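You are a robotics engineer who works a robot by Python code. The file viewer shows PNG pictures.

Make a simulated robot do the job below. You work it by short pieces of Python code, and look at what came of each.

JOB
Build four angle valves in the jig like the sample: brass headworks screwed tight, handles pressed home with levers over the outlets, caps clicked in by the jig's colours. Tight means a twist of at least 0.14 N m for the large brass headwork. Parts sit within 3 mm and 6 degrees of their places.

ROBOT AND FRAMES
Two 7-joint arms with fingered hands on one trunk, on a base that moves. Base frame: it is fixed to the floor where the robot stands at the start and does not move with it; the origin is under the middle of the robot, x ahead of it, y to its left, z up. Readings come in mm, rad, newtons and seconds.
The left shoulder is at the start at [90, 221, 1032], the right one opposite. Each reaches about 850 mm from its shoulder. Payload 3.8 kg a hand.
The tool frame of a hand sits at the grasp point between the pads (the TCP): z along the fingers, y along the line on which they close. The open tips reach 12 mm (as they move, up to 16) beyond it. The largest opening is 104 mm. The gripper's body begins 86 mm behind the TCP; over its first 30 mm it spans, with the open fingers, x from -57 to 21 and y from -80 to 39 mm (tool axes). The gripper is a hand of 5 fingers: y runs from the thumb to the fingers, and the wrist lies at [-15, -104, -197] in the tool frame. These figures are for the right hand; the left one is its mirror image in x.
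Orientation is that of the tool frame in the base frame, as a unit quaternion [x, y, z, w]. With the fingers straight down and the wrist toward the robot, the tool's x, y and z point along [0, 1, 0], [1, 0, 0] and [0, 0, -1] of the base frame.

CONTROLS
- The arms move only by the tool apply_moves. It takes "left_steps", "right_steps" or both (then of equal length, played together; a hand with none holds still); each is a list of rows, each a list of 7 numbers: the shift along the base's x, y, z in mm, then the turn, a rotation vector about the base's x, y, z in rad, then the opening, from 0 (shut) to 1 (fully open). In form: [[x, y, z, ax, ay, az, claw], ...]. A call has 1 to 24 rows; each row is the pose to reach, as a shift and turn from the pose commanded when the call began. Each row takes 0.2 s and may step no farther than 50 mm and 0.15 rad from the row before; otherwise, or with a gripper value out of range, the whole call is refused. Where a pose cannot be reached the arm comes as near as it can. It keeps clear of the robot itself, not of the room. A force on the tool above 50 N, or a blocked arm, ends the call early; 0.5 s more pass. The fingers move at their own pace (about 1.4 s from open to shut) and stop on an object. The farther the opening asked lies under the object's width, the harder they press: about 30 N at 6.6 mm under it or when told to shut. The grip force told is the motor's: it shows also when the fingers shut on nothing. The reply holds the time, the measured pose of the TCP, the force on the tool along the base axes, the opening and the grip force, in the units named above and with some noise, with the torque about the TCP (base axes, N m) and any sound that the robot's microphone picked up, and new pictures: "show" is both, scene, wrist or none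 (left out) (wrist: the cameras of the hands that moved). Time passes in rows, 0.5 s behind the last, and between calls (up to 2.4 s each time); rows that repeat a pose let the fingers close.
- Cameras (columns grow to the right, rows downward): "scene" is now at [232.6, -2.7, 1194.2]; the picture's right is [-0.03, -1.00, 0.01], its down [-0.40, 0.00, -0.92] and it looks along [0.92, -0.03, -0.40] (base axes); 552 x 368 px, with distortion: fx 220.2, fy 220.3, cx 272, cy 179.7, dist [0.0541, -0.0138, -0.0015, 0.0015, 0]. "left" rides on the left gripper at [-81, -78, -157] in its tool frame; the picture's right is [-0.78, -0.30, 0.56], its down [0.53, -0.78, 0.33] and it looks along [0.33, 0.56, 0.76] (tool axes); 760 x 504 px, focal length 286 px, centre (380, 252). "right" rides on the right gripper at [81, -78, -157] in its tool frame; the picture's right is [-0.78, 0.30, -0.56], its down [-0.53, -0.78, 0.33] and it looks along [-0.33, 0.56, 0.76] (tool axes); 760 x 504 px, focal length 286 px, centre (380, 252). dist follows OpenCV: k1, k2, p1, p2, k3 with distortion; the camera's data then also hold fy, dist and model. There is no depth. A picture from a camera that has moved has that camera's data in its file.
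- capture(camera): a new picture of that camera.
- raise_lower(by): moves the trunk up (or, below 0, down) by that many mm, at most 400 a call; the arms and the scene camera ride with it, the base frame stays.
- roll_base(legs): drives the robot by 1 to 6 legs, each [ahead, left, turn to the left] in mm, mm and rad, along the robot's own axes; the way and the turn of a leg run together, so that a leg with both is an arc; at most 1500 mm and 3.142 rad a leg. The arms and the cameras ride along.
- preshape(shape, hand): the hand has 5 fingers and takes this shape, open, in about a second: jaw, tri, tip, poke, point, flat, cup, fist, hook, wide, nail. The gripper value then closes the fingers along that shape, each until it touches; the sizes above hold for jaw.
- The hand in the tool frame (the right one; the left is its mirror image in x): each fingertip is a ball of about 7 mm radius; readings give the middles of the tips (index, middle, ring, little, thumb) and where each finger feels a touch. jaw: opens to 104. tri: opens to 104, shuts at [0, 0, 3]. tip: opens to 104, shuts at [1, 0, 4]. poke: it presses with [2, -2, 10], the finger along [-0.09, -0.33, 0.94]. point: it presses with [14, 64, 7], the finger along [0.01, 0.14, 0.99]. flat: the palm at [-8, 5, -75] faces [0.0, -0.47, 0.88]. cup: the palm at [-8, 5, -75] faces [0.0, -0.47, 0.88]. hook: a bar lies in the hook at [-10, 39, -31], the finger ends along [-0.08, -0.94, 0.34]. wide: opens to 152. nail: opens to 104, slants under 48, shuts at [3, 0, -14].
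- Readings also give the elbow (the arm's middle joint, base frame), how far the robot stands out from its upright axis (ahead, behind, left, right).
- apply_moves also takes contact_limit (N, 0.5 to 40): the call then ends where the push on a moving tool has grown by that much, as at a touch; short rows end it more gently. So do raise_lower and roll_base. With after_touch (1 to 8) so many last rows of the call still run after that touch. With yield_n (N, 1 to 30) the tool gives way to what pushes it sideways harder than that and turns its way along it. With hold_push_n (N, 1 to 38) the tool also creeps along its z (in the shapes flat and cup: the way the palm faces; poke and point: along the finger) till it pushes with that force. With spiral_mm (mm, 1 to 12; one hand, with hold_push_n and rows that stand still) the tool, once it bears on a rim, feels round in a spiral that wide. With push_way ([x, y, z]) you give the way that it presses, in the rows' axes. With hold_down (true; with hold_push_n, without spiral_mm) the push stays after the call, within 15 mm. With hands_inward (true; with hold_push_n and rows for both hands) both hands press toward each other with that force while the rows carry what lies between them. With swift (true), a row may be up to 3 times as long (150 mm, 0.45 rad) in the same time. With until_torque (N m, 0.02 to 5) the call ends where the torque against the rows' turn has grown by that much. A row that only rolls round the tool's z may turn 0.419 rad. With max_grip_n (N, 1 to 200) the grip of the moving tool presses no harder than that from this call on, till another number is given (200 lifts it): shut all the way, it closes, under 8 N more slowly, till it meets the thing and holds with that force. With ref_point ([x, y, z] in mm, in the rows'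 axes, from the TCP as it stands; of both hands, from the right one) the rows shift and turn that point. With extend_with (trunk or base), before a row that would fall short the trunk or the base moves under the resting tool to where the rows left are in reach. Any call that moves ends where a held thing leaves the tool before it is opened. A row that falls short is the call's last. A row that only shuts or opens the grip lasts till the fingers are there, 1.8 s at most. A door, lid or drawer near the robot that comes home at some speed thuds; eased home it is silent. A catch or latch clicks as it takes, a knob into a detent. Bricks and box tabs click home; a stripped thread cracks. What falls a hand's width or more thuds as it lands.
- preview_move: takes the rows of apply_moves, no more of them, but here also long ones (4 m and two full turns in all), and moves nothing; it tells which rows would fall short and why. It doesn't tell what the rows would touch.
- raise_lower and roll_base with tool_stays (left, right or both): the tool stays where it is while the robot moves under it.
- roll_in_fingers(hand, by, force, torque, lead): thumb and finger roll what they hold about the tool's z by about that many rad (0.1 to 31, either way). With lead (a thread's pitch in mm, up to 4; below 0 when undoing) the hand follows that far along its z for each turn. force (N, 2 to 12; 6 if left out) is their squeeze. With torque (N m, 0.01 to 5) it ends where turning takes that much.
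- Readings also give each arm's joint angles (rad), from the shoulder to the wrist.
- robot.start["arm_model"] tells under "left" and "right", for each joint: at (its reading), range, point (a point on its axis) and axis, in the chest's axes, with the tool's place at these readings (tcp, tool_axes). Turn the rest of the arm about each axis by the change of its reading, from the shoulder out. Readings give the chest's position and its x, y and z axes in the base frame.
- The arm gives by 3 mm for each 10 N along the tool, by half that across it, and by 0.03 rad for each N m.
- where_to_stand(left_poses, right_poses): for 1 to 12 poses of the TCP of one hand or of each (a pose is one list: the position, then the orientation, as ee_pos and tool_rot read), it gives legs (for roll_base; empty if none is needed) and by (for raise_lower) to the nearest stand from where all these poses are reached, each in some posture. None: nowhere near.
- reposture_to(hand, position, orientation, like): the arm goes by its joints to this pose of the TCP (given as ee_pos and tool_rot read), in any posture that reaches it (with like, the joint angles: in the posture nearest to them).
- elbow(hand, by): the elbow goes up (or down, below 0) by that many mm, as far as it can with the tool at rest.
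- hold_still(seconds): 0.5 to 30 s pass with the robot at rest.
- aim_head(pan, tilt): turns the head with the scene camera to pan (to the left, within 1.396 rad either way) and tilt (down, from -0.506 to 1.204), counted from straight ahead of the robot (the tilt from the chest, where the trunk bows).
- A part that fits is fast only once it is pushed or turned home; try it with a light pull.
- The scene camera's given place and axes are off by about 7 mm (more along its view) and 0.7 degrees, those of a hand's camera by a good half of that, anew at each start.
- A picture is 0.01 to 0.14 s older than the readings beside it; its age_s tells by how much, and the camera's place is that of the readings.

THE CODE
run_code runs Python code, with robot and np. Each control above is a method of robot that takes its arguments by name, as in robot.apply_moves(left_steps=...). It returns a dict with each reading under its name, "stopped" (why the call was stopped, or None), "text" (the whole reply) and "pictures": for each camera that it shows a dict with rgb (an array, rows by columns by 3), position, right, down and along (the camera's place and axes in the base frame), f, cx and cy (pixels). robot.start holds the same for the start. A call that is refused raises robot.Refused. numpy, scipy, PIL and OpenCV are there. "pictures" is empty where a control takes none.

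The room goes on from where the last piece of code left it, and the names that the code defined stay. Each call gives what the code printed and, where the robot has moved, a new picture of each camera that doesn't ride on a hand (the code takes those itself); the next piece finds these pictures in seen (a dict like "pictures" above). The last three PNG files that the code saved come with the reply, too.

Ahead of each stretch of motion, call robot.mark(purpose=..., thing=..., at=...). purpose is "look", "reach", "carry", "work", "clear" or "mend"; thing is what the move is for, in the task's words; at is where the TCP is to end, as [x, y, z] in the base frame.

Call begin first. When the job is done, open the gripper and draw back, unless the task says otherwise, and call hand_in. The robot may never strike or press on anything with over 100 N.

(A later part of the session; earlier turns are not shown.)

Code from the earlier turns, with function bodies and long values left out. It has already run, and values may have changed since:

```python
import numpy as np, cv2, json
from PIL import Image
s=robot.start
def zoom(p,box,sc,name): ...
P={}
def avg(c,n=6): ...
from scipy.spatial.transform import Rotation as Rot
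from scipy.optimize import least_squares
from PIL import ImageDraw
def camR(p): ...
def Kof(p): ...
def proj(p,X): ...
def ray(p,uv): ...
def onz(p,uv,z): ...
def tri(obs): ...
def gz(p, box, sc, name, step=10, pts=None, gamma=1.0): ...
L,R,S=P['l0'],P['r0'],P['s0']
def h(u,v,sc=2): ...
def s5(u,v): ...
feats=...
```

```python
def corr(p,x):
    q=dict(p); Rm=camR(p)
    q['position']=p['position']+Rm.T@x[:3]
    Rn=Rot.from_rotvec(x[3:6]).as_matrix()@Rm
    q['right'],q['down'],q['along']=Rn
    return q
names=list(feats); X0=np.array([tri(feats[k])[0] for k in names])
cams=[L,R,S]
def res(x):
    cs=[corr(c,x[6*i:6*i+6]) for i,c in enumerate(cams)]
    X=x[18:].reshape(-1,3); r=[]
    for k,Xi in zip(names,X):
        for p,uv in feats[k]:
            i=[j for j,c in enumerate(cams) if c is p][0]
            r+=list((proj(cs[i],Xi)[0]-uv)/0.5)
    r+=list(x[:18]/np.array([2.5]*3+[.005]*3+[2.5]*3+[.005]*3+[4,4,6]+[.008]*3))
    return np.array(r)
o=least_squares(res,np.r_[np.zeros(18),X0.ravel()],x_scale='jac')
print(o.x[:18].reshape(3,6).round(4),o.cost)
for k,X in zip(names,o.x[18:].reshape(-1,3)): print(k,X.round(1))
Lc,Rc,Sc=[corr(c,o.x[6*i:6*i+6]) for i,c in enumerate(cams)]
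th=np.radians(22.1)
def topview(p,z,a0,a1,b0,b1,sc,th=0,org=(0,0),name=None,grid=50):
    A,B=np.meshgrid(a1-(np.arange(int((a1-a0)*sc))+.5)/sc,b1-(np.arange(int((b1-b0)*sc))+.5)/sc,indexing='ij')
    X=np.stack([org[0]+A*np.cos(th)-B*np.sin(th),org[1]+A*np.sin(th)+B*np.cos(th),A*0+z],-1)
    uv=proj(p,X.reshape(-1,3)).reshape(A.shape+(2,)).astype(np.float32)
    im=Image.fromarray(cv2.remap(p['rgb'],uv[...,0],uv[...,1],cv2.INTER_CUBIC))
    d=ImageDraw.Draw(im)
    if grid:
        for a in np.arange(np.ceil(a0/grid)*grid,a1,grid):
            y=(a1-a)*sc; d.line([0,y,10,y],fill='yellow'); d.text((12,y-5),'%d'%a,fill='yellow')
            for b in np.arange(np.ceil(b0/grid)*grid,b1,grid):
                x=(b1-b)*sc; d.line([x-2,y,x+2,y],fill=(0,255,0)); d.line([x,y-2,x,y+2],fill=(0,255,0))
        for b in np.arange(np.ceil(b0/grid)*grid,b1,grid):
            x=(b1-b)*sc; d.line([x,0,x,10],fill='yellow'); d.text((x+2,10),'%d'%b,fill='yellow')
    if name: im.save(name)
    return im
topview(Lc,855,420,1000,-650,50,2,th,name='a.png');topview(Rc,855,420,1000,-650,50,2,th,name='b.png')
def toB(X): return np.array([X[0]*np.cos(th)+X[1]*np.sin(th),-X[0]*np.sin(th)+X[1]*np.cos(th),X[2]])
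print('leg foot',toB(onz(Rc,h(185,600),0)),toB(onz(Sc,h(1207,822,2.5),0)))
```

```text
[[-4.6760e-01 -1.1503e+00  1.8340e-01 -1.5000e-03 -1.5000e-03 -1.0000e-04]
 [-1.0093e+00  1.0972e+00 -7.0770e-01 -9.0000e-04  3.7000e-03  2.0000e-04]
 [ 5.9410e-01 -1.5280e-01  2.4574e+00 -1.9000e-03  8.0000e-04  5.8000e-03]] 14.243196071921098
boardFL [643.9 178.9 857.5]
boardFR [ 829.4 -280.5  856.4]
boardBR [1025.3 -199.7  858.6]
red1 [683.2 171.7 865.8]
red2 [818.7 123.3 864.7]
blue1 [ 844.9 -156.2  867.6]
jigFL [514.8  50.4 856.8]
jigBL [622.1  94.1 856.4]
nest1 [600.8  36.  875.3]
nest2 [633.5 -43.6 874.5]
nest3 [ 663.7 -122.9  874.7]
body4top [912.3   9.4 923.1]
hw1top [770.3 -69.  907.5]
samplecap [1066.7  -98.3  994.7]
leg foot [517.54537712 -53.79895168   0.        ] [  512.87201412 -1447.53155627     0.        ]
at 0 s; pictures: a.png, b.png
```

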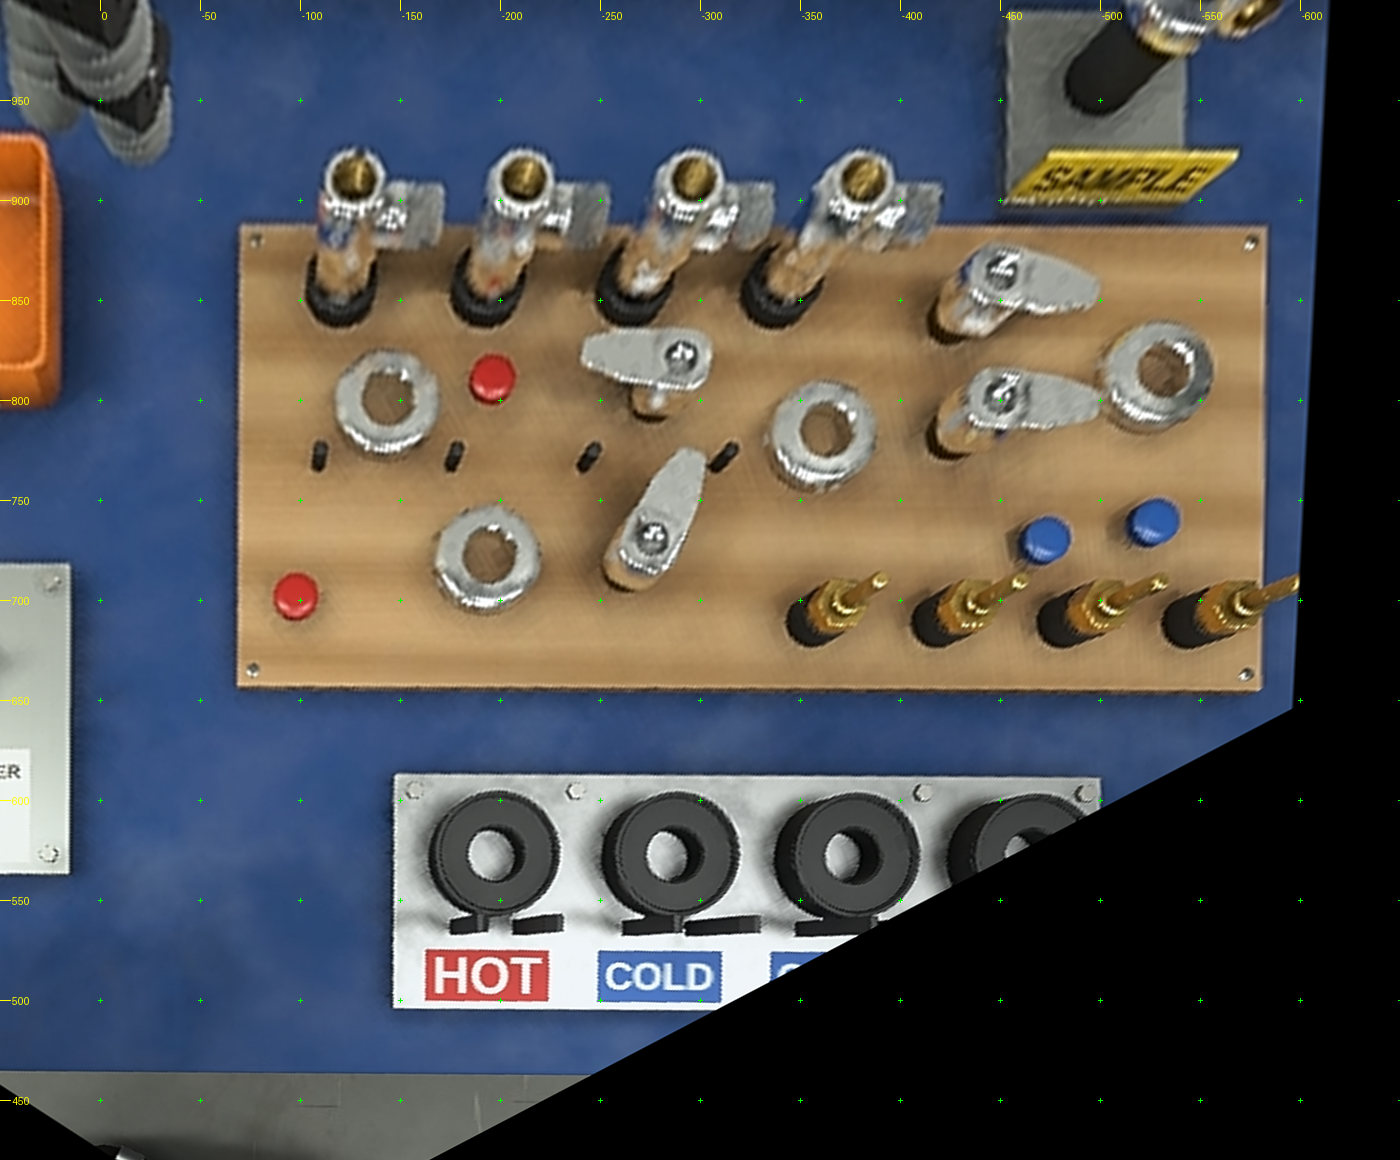

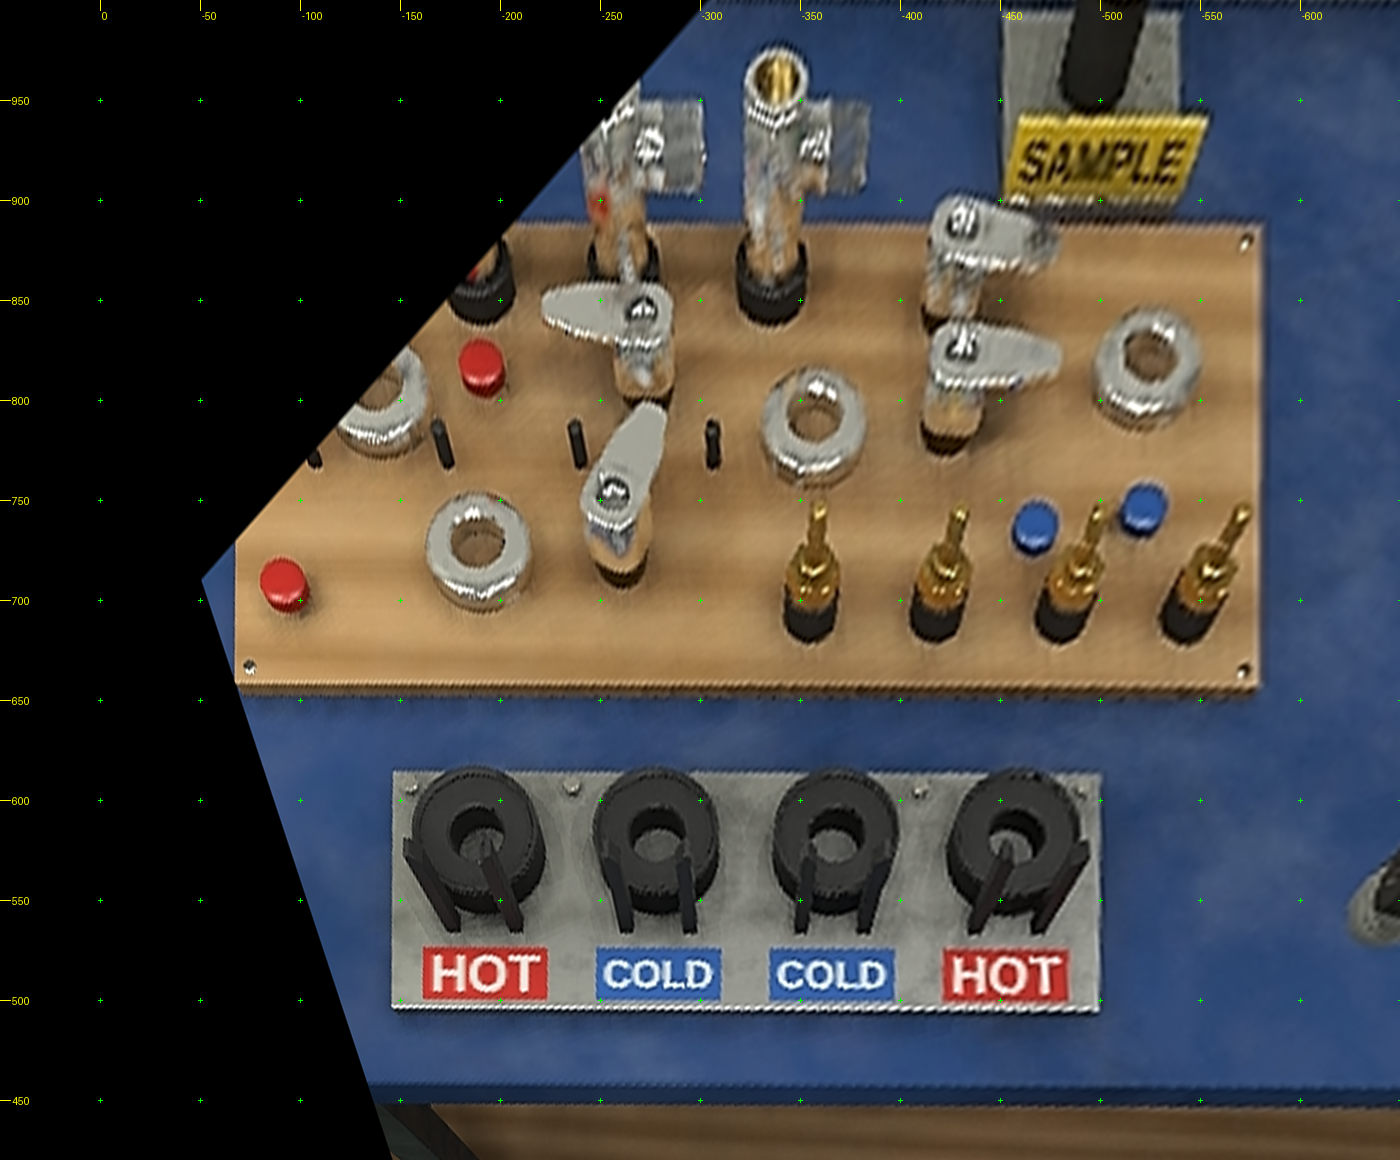

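```python
AM=robot.start['arm_model']
def fk(hand,q,full=False):
    m=AM[hand]; Rm=np.eye(3); t=np.zeros(3); pts=[]; axs=[]
    for i in range(7):
        p=np.array(m['point'][i]); a=np.array(m['axis'][i]); a=a/np.linalg.norm(a)
        pts.append(Rm@p+t); axs.append(Rm@a)
        Ri=Rot.from_rotvec(a*(q[i]-m['at'][i])).as_matrix()
        t=Rm@(p-Ri@p)+t; Rm=Rm@Ri
    T=np.array(m['tool_axes']).T
    if full: return Rm@np.array(m['tcp'])+t,Rm@T,np.array(pts),np.array(axs)
    return Rm@np.array(m['tcp'])+t,Rm@T
RD=np.array([[0,1,0],[1,0,0],[0,0,-1.]]).T
def Rz(a): return Rot.from_rotvec([0,0,a]).as_matrix()
def Ryaw(deg): return Rz(np.radians(deg))@RD
def ik(hand,pos,Rt,q0,cp,cR,it=60):
    pos=cR.T@(np.array(pos)-cp); Rt=cR.T@Rt
    rg=np.array(AM[hand]['range']); q=np.array(q0,float); mid=rg.mean(1); half=(rg[:,1]-rg[:,0])/2
    for _ in range(it):
        p,Rm,pts,axs=fk(hand,q,True)
        e=np.r_[(pos-p)/300,Rot.from_matrix(Rt@Rm.T).as_rotvec()]
        J=np.vstack([np.cross(axs,p-pts).T/300,axs.T])
        Ji=J.T@np.linalg.inv(J@J.T+1e-3*np.eye(6))
        g=-((q-mid)/half)**5*0.3
        dq=Ji@e+(np.eye(7)-Ji@J)@g
        dq*=min(1,0.3/np.abs(dq).max()); q=np.clip(q+dq,rg[:,0],rg[:,1])
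    return q,np.linalg.norm(e[:3])*300,np.linalg.norm(e[3:]),np.min(np.minimum(q-rg[:,0],rg[:,1]-q))
cp=np.array(s['chest position']); cR=np.array(s['chest axes']).T
for hand in ['left','right']:
    p,Rm=fk(hand,s[hand+'_joint angles']); print(cR@p+cp)
for dz in [0,100]:
  for hand,pt in [('left',(441,130,930)),('left',(441,-130,930)),('left',(723,200,910)),('left',(723,-15,910)),('left',(711,-100,880)),('right',(441,130,950)),('right',(441,-130,950)),('right',(680,-200,865)),('right',(674,45,880))]:
    out=[]
    for sg in [-1,1]:
        q=s[hand+'_joint angles']; row=[]
        for y in range(0,sg*200,sg*20):
            q,ep,er,mg=ik(hand,pt,Ryaw(y),q,cp+[0,0,dz],cR,40)
            row.append('%d:%s'%(y,'%.1f'%mg if ep<1.5 and er<.01 else 'X'))
        out+=row[::-1] if sg<0 else row[1:]
    print(dz,hand,pt,' '.join(out))
print(onz(Rc,h(305,950),200),onz(Rc,h(230,880),300),onz(Rc,h(0,800),300))
```

```text
[ 584.27767123  208.58810886 1148.20630993]
[ 460.97428334 -272.03006314 1119.42393275]
0 left (441, 130, 930) -180:0.0 -160:0.1 -140:0.2 -120:0.4 -100:0.5 -80:0.4 -60:0.3 -40:0.2 -20:0.1 0:0.1 20:0.1 40:0.2 60:0.2 80:0.1 100:0.1 120:X 140:X 160:X 180:X
0 left (441, -130, 930) -180:0.0 -160:0.2 -140:0.4 -120:0.6 -100:0.7 -80:0.7 -60:0.6 -40:0.6 -20:0.6 0:0.4 20:0.3 40:0.2 60:0.1 80:0.0 100:X 120:X 140:X 160:X 180:X
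0 left (723, 200, 910) -180:X -160:X -140:X -120:X -100:X -80:X -60:0.6 -40:0.7 -20:0.8 0:0.7 20:0.6 40:0.4 60:0.3 80:0.2 100:X 120:X 140:X 160:X 180:X
0 left (723, -15, 910) -180:X -160:X -140:X -120:X -100:X -80:X -60:0.4 -40:0.6 -20:0.6 0:0.5 20:0.4 40:0.1 60:X 80:X 100:X 120:X 140:X 160:X 180:X
0 left (711, -100, 880) -180:X -160:X -140:X -120:X -100:X -80:X -60:0.2 -40:0.3 -20:0.3 0:0.2 20:X 40:X 60:X 80:X 100:X 120:X 140:X 160:X 180:X
0 right (441, 130, 950) -180:0.1 -160:X -140:X -120:X -100:X -80:0.0 -60:0.1 -40:0.2 -20:0.3 0:0.5 20:0.6 40:0.6 60:0.4 80:X 100:X 120:X 140:X 160:X 180:X
0 right (441, -130, 950) -180:0.1 -160:0.0 -140:0.0 -120:0.0 -100:0.1 -80:0.1 -60:0.1 -40:0.2 -20:0.2 0:0.1 20:0.1 40:0.2 60:X 80:X 100:X 120:X 140:X 160:X 180:X
0 right (680, -200, 865) -180:X -160:X -140:X -120:X -100:0.1 -80:0.3 -60:0.4 -40:0.5 -20:0.7 0:0.7 20:0.2 40:X 60:X 80:X 100:X 120:X 140:X 160:X 180:X
0 right (674, 45, 880) -180:X -160:X -140:X -120:X -100:X -80:X -60:X -40:0.3 -20:0.4 0:0.6 20:0.6 40:0.1 60:X 80:X 100:X 120:X 140:X 160:X 180:X
100 left (441, 130, 930) -180:0.2 -160:0.2 -140:0.4 -120:0.5 -100:0.5 -80:0.4 -60:0.2 -40:0.1 -20:0.0 0:0.0 20:0.1 40:0.2 60:0.2 80:0.2 100:X 120:X 140:X 160:X 180:X
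100 left (441, -130, 930) -180:0.1 -160:0.3 -140:0.5 -120:0.6 -100:0.7 -80:0.7 -60:0.6 -40:0.5 -20:0.6 0:0.5 20:0.3 40:0.2 60:0.1 80:0.0 100:X 120:X 140:X 160:X 180:X
100 left (723, 200, 910) -180:X -160:X -140:X -120:X -100:X -80:X -60:0.7 -40:0.9 -20:0.9 0:0.8 20:0.7 40:0.5 60:0.4 80:0.3 100:X 120:X 140:X 160:X 180:X
100 left (723, -15, 910) -180:X -160:X -140:X -120:X -100:X -80:X -60:0.5 -40:0.6 -20:0.6 0:0.5 20:0.4 40:0.2 60:X 80:X 100:X 120:X 140:X 160:X 180:X
100 left (711, -100, 880) -180:X -160:X -140:X -120:X -100:X -80:X -60:X -40:0.3 -20:0.3 0:0.2 20:X 40:X 60:X 80:X 100:X 120:X 140:X 160:X 180:X
100 right (441, 130, 950) -180:0.2 -160:0.0 -140:X -120:X -100:X -80:0.0 -60:0.1 -40:0.2 -20:0.3 0:0.4 20:0.6 40:0.5 60:0.5 80:X 100:X 120:X 140:X 160:X 180:X
100 right (441, -130, 950) -180:0.2 -160:0.2 -140:0.1 -120:0.2 -100:0.2 -80:0.2 -60:0.3 -40:0.2 -20:0.1 0:0.0 20:0.0 40:0.1 60:X 80:X 100:X 120:X 140:X 160:X 180:X
100 right (680, -200, 865) -180:X -160:X -140:X -120:X -100:0.2 -80:0.4 -60:0.5 -40:0.7 -20:0.7 0:0.7 20:0.3 40:X 60:X 80:X 100:X 120:X 140:X 160:X 180:X
100 right (674, 45, 880) -180:X -160:X -140:X -120:X -100:X -80:X -60:X -40:0.2 -20:0.4 0:0.5 20:0.6 40:0.1 60:X 80:X 100:X 120:X 140:X 160:X 180:X
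[ 171.79430573 -284.90981849  200.        ] [ 231.92503908 -164.95241181  300.        ] [241.29817074  58.50156572 300.        ]
at 0 s; pictures: none, as the robot has not moved
```

```python
print('rack foot',toB(onz(Rc,h(975,970),0)), toB(onz(Rc,h(960,720),100)))
def quat(Rm): return Rot.from_matrix(Rm).as_quat().tolist()
th=np.radians(21.9)
def fromB(a,b,z): return [a*np.cos(th)-b*np.sin(th),a*np.sin(th)+b*np.cos(th),z]
lp=[fromB(853,-120,915)+quat(Ryaw(22)),fromB(853,-336,915)+quat(Ryaw(22)),fromB(841,-423,885)+quat(Ryaw(10)),fromB(571,-194,930)+quat(Ryaw(-68)),fromB(571,-452,930)+quat(Ryaw(-68))]
rp=[fromB(808,-521,862)+quat(Ryaw(22)),fromB(571,-194,930)+quat(Ryaw(40)),fromB(571,-452,930)+quat(Ryaw(40))]
print(robot.where_to_stand(left_poses=lp,right_poses=rp)['text'])
```

```text
rack foot [ -281.77683442 -1856.4233464      0.        ] [  346.92559862 -1814.97687105   100.        ]
legs: [[300.0, -225.0, 0.0]]
by: 0.0
at 0 s; pictures: scene
```

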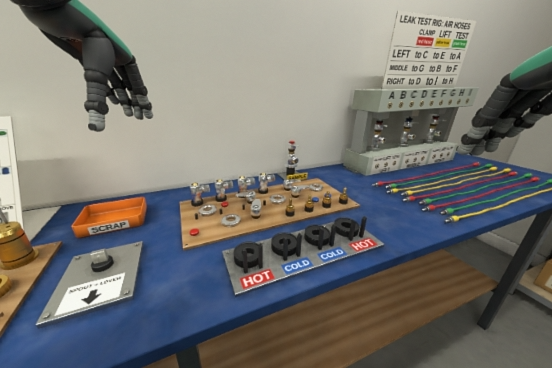

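```python
d=np.array(fromB(150,-345,0)[:2])-np.array([2.3,-2.3])
M=np.array([[np.sin(th),-(1-np.cos(th))],[1-np.cos(th),np.sin(th)]])/th
v=np.linalg.solve(M,d); print(d,v)
robot.mark(purpose='reach',thing='jig and valve parts',at=fromB(150+582,-345+210,1148))
r=robot.roll_base(legs=[[float(v[0]),float(v[1]),float(th)]])
print(r['text'])
robot.mark(purpose='look',thing='jig and valve parts',at=list(r['left_ee_pos']))
r=robot.aim_head(pan=0.0,tilt=0.5)
print(r['text'])
```

```text
[ 265.55622307 -261.85534021] [ 212.27112564 -309.41090817]
time: 2.8
left_ee_pos: [734.4, 141.7, 1147.0]
left_tool_rot: [0.564, 0.826, -0.001, 0.0]
left_ft_force: [0.9, -0.3, 0.1]
left_wrist_torque: [-0.01, 0.02, -0.01]
left_grip_width: 103.6
left_grasp_force: 0.1
left_shape: jaw
left_fingertips: [[-6.2, 57.7, 2.8], [11.1, 59.2, 4.5], [28.0, 60.1, 0.4], [43.3, 57.0, -19.4], [-0.3, -59.3, 3.0]]
left_joint angles: [1.969, 0.581, -0.712, 1.471, 1.026, -2.011, 0.571]
left_elbow: [447.3, 200.4, 1083.8]
right_ee_pos: [793.5, -349.9, 1118.2]
right_tool_rot: [0.564, 0.826, -0.001, -0.001]
right_ft_force: [0.6, -0.6, -0.3]
right_wrist_torque: [0.0, 0.02, -0.03]
right_grip_width: 103.7
right_grasp_force: 0.0
right_shape: jaw
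right_fingertips: [[6.5, 57.8, 3.0], [-10.5, 59.5, 4.7], [-27.9, 58.8, -0.3], [-42.8, 57.1, -19.1], [0.0, -58.6, 2.2]]
right_joint angles: [1.908, 1.063, -0.668, 1.963, -1.703, 2.011, -2.398]
right_elbow: [662.2, -607.6, 1061.4]
trunk travel left (down, up): [-125.0, 331.0]
robot x, y, heading: [266.9, -264.3, 0.37]
stands out: [661.0, 392.0, 444.0, 547.0]
chest position: [312.6, -243.9, 1042.5]
chest axes: [[0.8936, 0.3485, -0.2829], [-0.3631, 0.9317, 0.0007], [0.2639, 0.1021, 0.9591]]
head pan, tilt: [-0.026, 0.122]
time: 4.1
left_ee_pos: [734.0, 141.7, 1147.4]
left_tool_rot: [0.564, 0.826, -0.001, 0.0]
left_ft_force: [-0.5, -1.1, -0.9]
left_wrist_torque: [0.02, 0.0, 0.0]
left_grip_width: 103.6
left_grasp_force: 0.1
left_shape: jaw
left_fingertips: [[-6.2, 57.7, 2.8], [11.1, 59.2, 4.5], [28.0, 60.1, 0.4], [43.3, 57.0, -19.4], [-0.3, -59.3, 3.0]]
left_joint angles: [1.969, 0.581, -0.712, 1.471, 1.026, -2.011, 0.571]
left_elbow: [447.3, 200.4, 1083.8]
right_ee_pos: [792.1, -349.9, 1118.9]
right_tool_rot: [0.564, 0.826, 0.0, 0.0]
right_ft_force: [-0.2, -1.0, -0.1]
right_wrist_torque: [0.0, 0.02, 0.01]
right_grip_width: 103.7
right_grasp_force: 0.1
right_shape: jaw
right_fingertips: [[6.5, 57.8, 3.0], [-10.5, 59.5, 4.7], [-27.9, 58.8, -0.3], [-42.8, 57.1, -19.1], [0.0, -58.6, 2.2]]
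right_joint angles: [1.908, 1.063, -0.667, 1.963, -1.702, 2.011, -2.398]
right_elbow: [663.8, -608.8, 1065.8]
trunk travel left (down, up): [-125.0, 331.0]
robot x, y, heading: [266.6, -264.1, 0.37]
stands out: [661.0, 392.0, 445.0, 546.0]
chest position: [311.8, -242.8, 1043.0]
chest axes: [[0.8938, 0.3483, -0.2825], [-0.3631, 0.9318, 0.0], [0.2632, 0.1026, 0.9593]]
head pan, tilt: [0.0, 0.497]
at 4 s; pictures: scene
```

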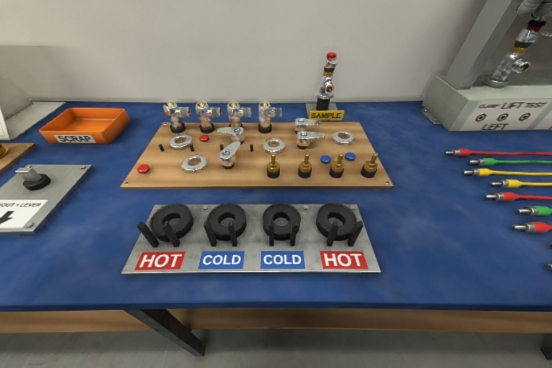

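```python
P['l1']=avg('left');P['r1']=avg('right');P['s1']=avg('scene')
zoom(P['l1'],(0,0,760,504),2,'a.png');zoom(P['r1'],(0,0,760,504),2,'b.png');zoom(P['s1'],(110,40,410,290),5,'c.png')
print(P['l1']['position'],P['r1']['position'],P['s1']['position'])
ps=[robot.capture(camera='left')['pictures']['left'] for _ in range(4)]
for q in ps: print(q['position'],q['along'],q['rgb'][100:103,500].tolist())
```

```text
[ 689.6   37.3 1304.1] [ 688.7 -301.7 1277.3] [ 468.1 -183.4 1158.6]
[ 689.6   37.3 1304.1] [ 0.3953  0.5128 -0.7621] [[162, 163, 152], [160, 161, 151], [162, 163, 153]]
[ 689.6   37.3 1304.1] [ 0.3953  0.5128 -0.7621] [[170, 171, 160], [169, 171, 160], [170, 172, 160]]
[ 689.6   37.3 1304.1] [ 0.3953  0.5128 -0.7621] [[167, 168, 159], [166, 168, 159], [167, 168, 159]]
[ 689.6   37.3 1304.1] [ 0.3953  0.5128 -0.7621] [[164, 166, 154], [163, 165, 154], [163, 165, 155]]
at 4 s; pictures: a.png, b.png, c.png
```

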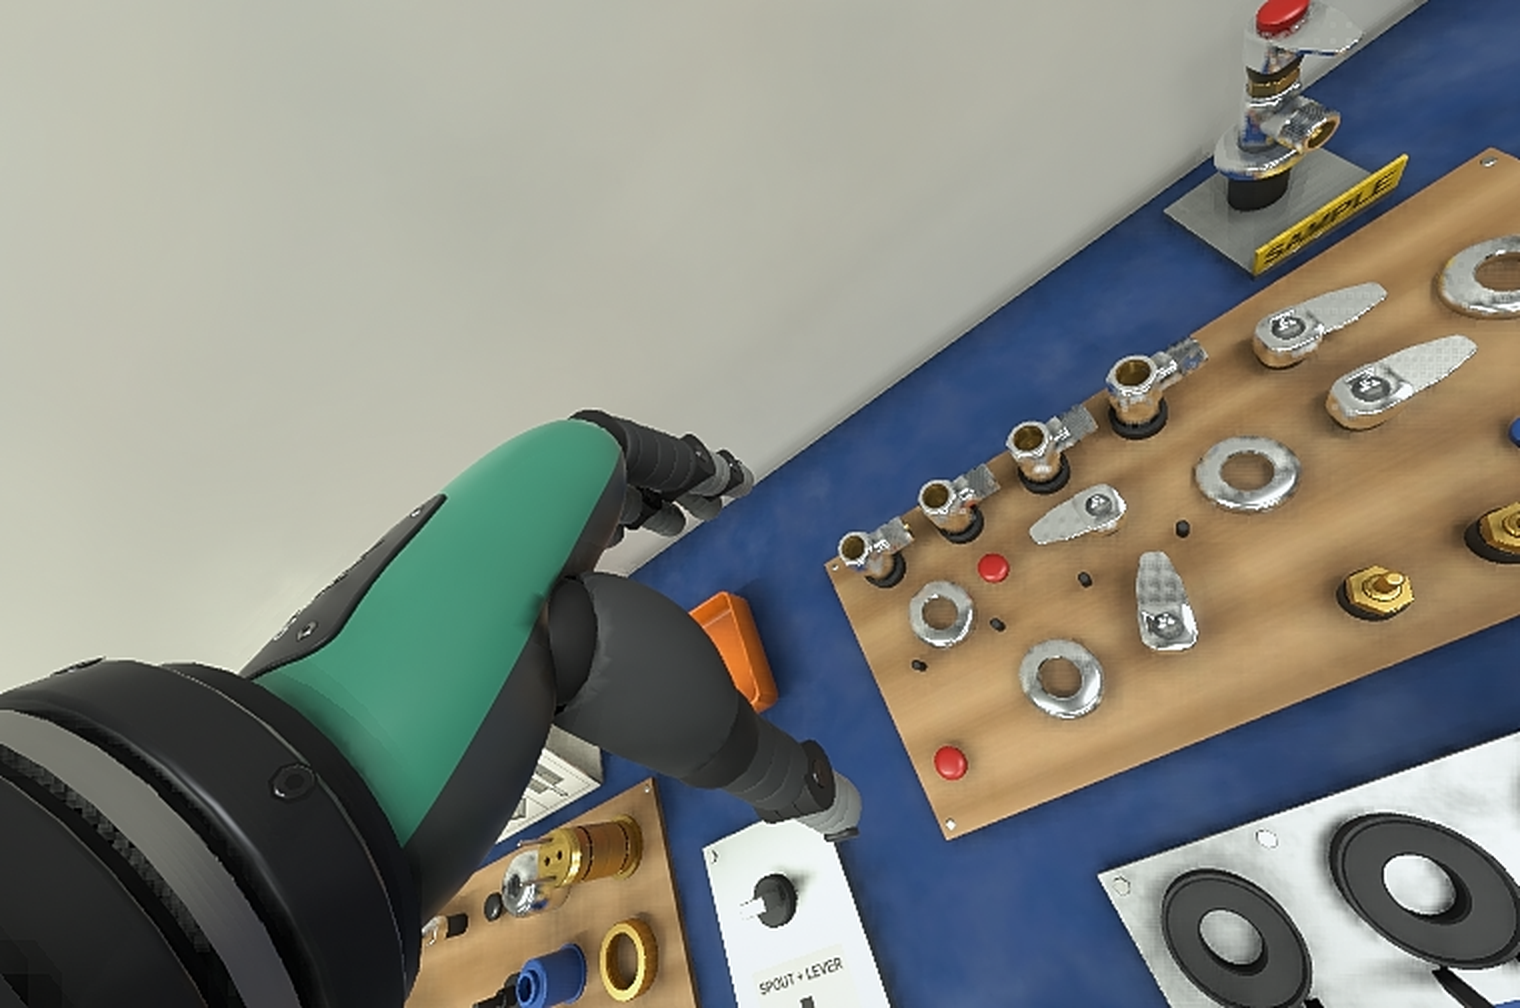

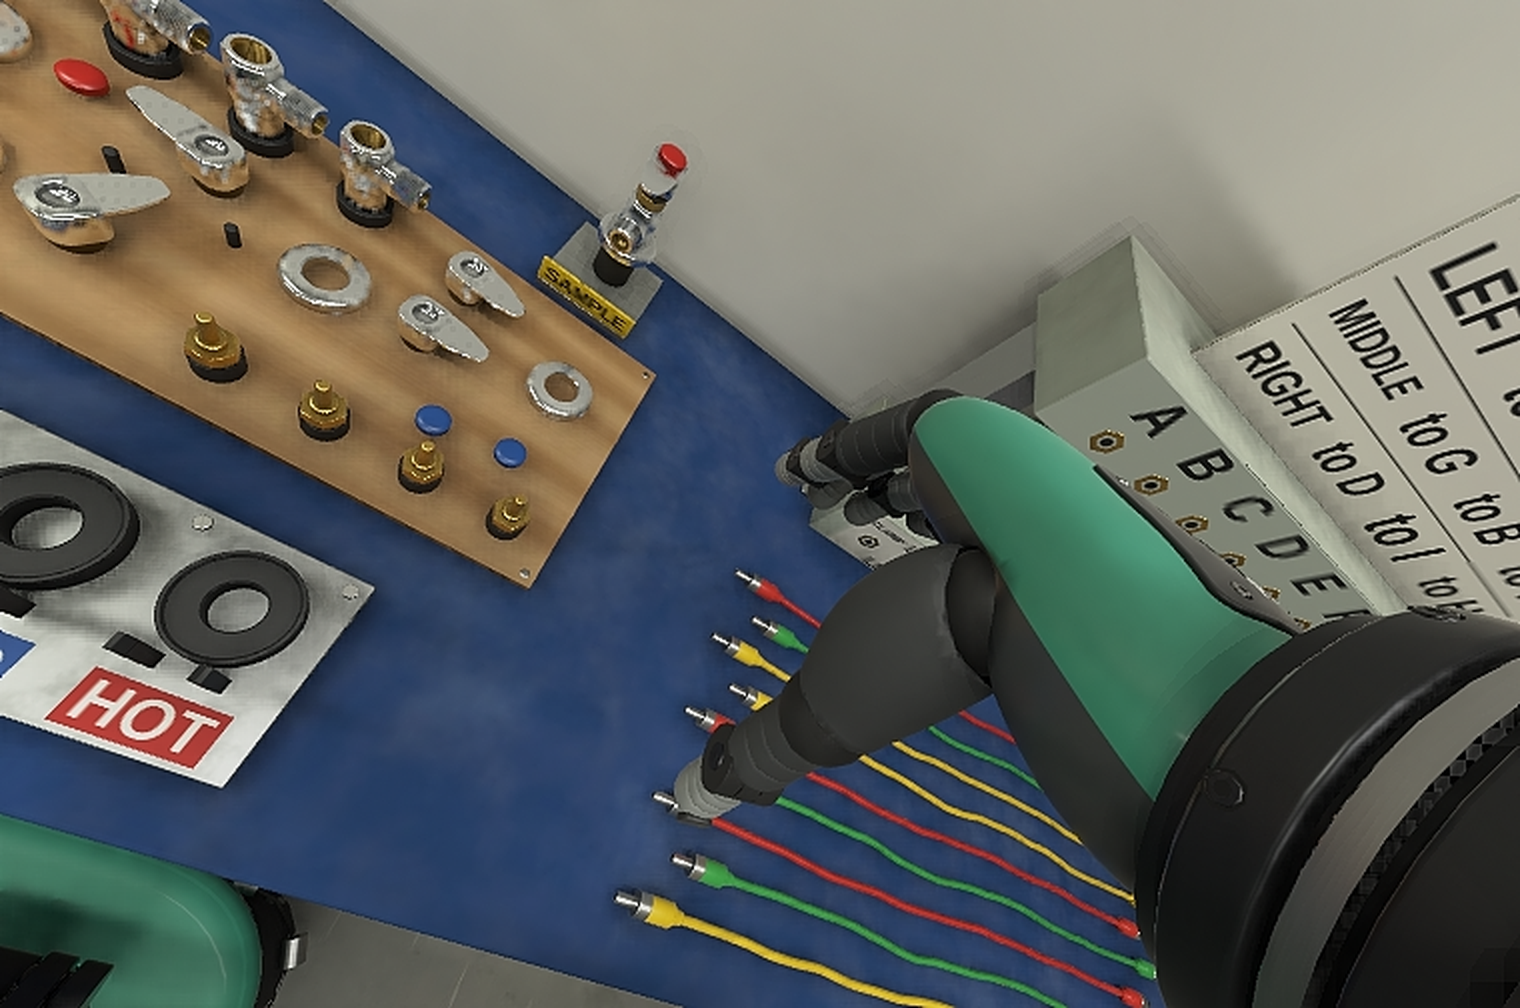

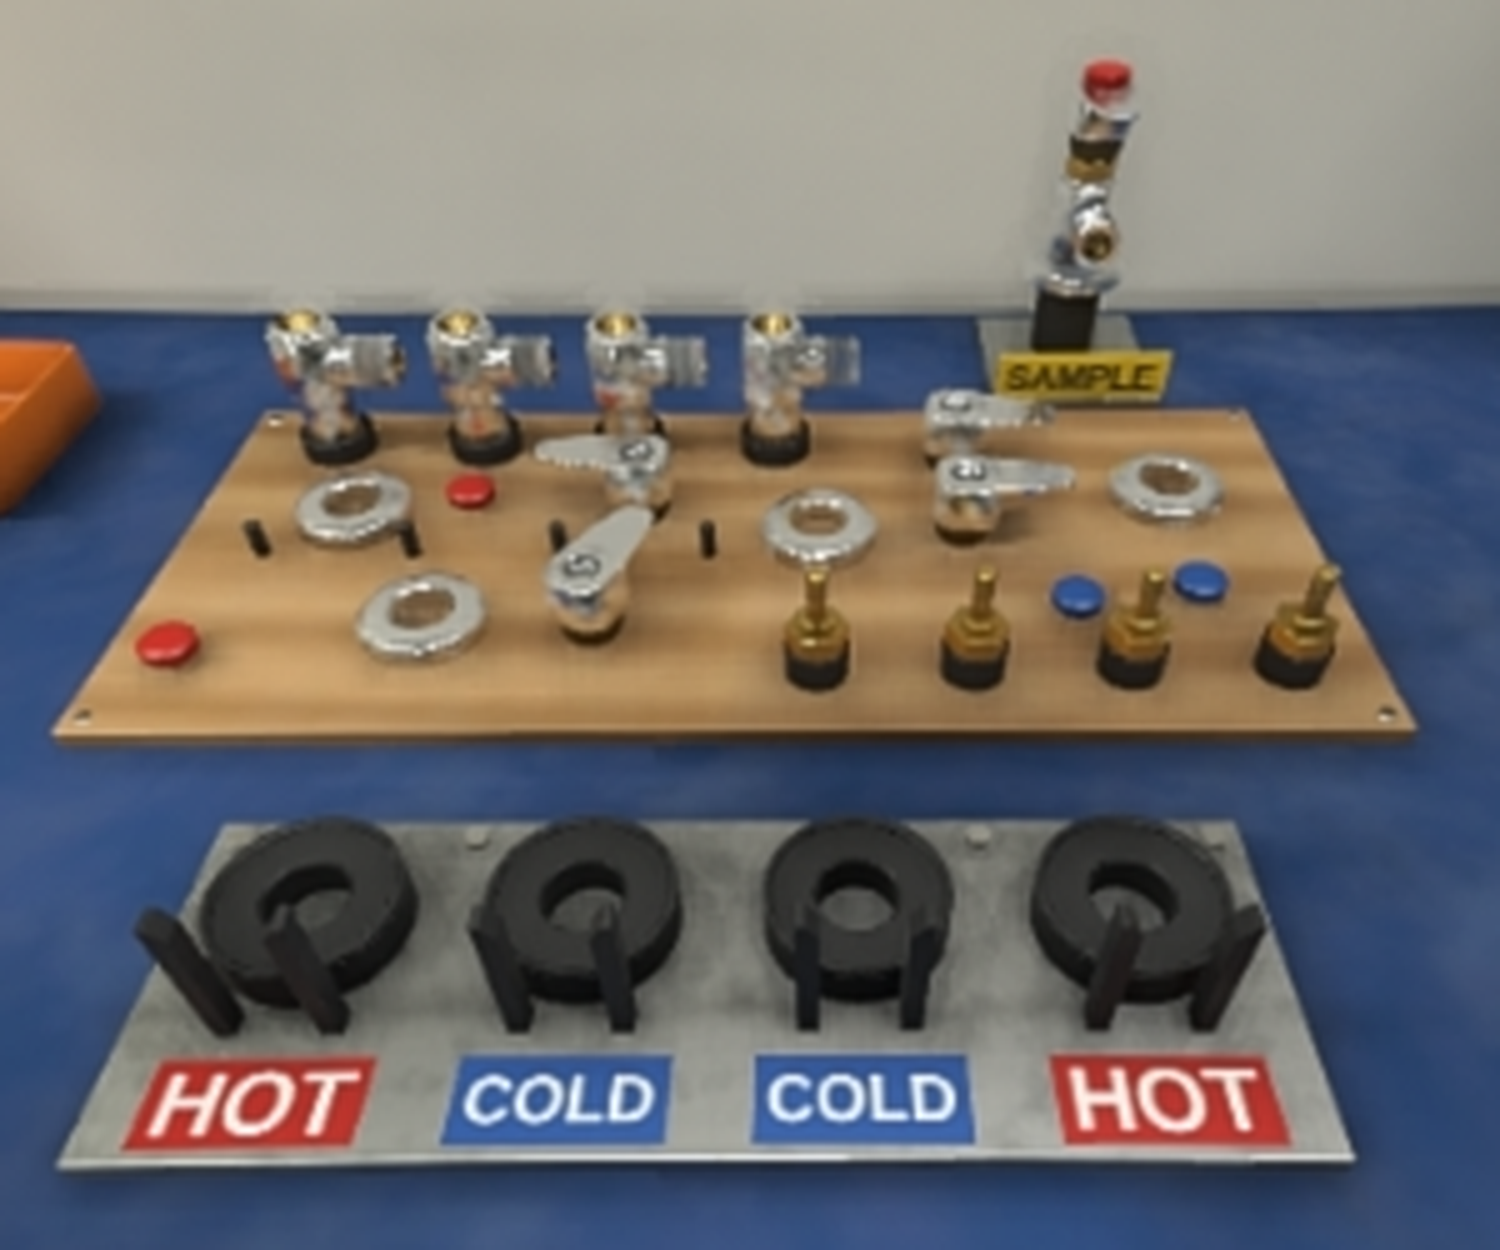

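```python
gz(P['l1'],(570,0,720,150),8,'a.png')
gz(P['r1'],(0,210,200,400),7,'b.png',gamma=0.6)
gz(P['r1'],(0,0,240,190),6,'c.png')
```

```text
at 4 s; pictures: a.png, b.png, c.png
```

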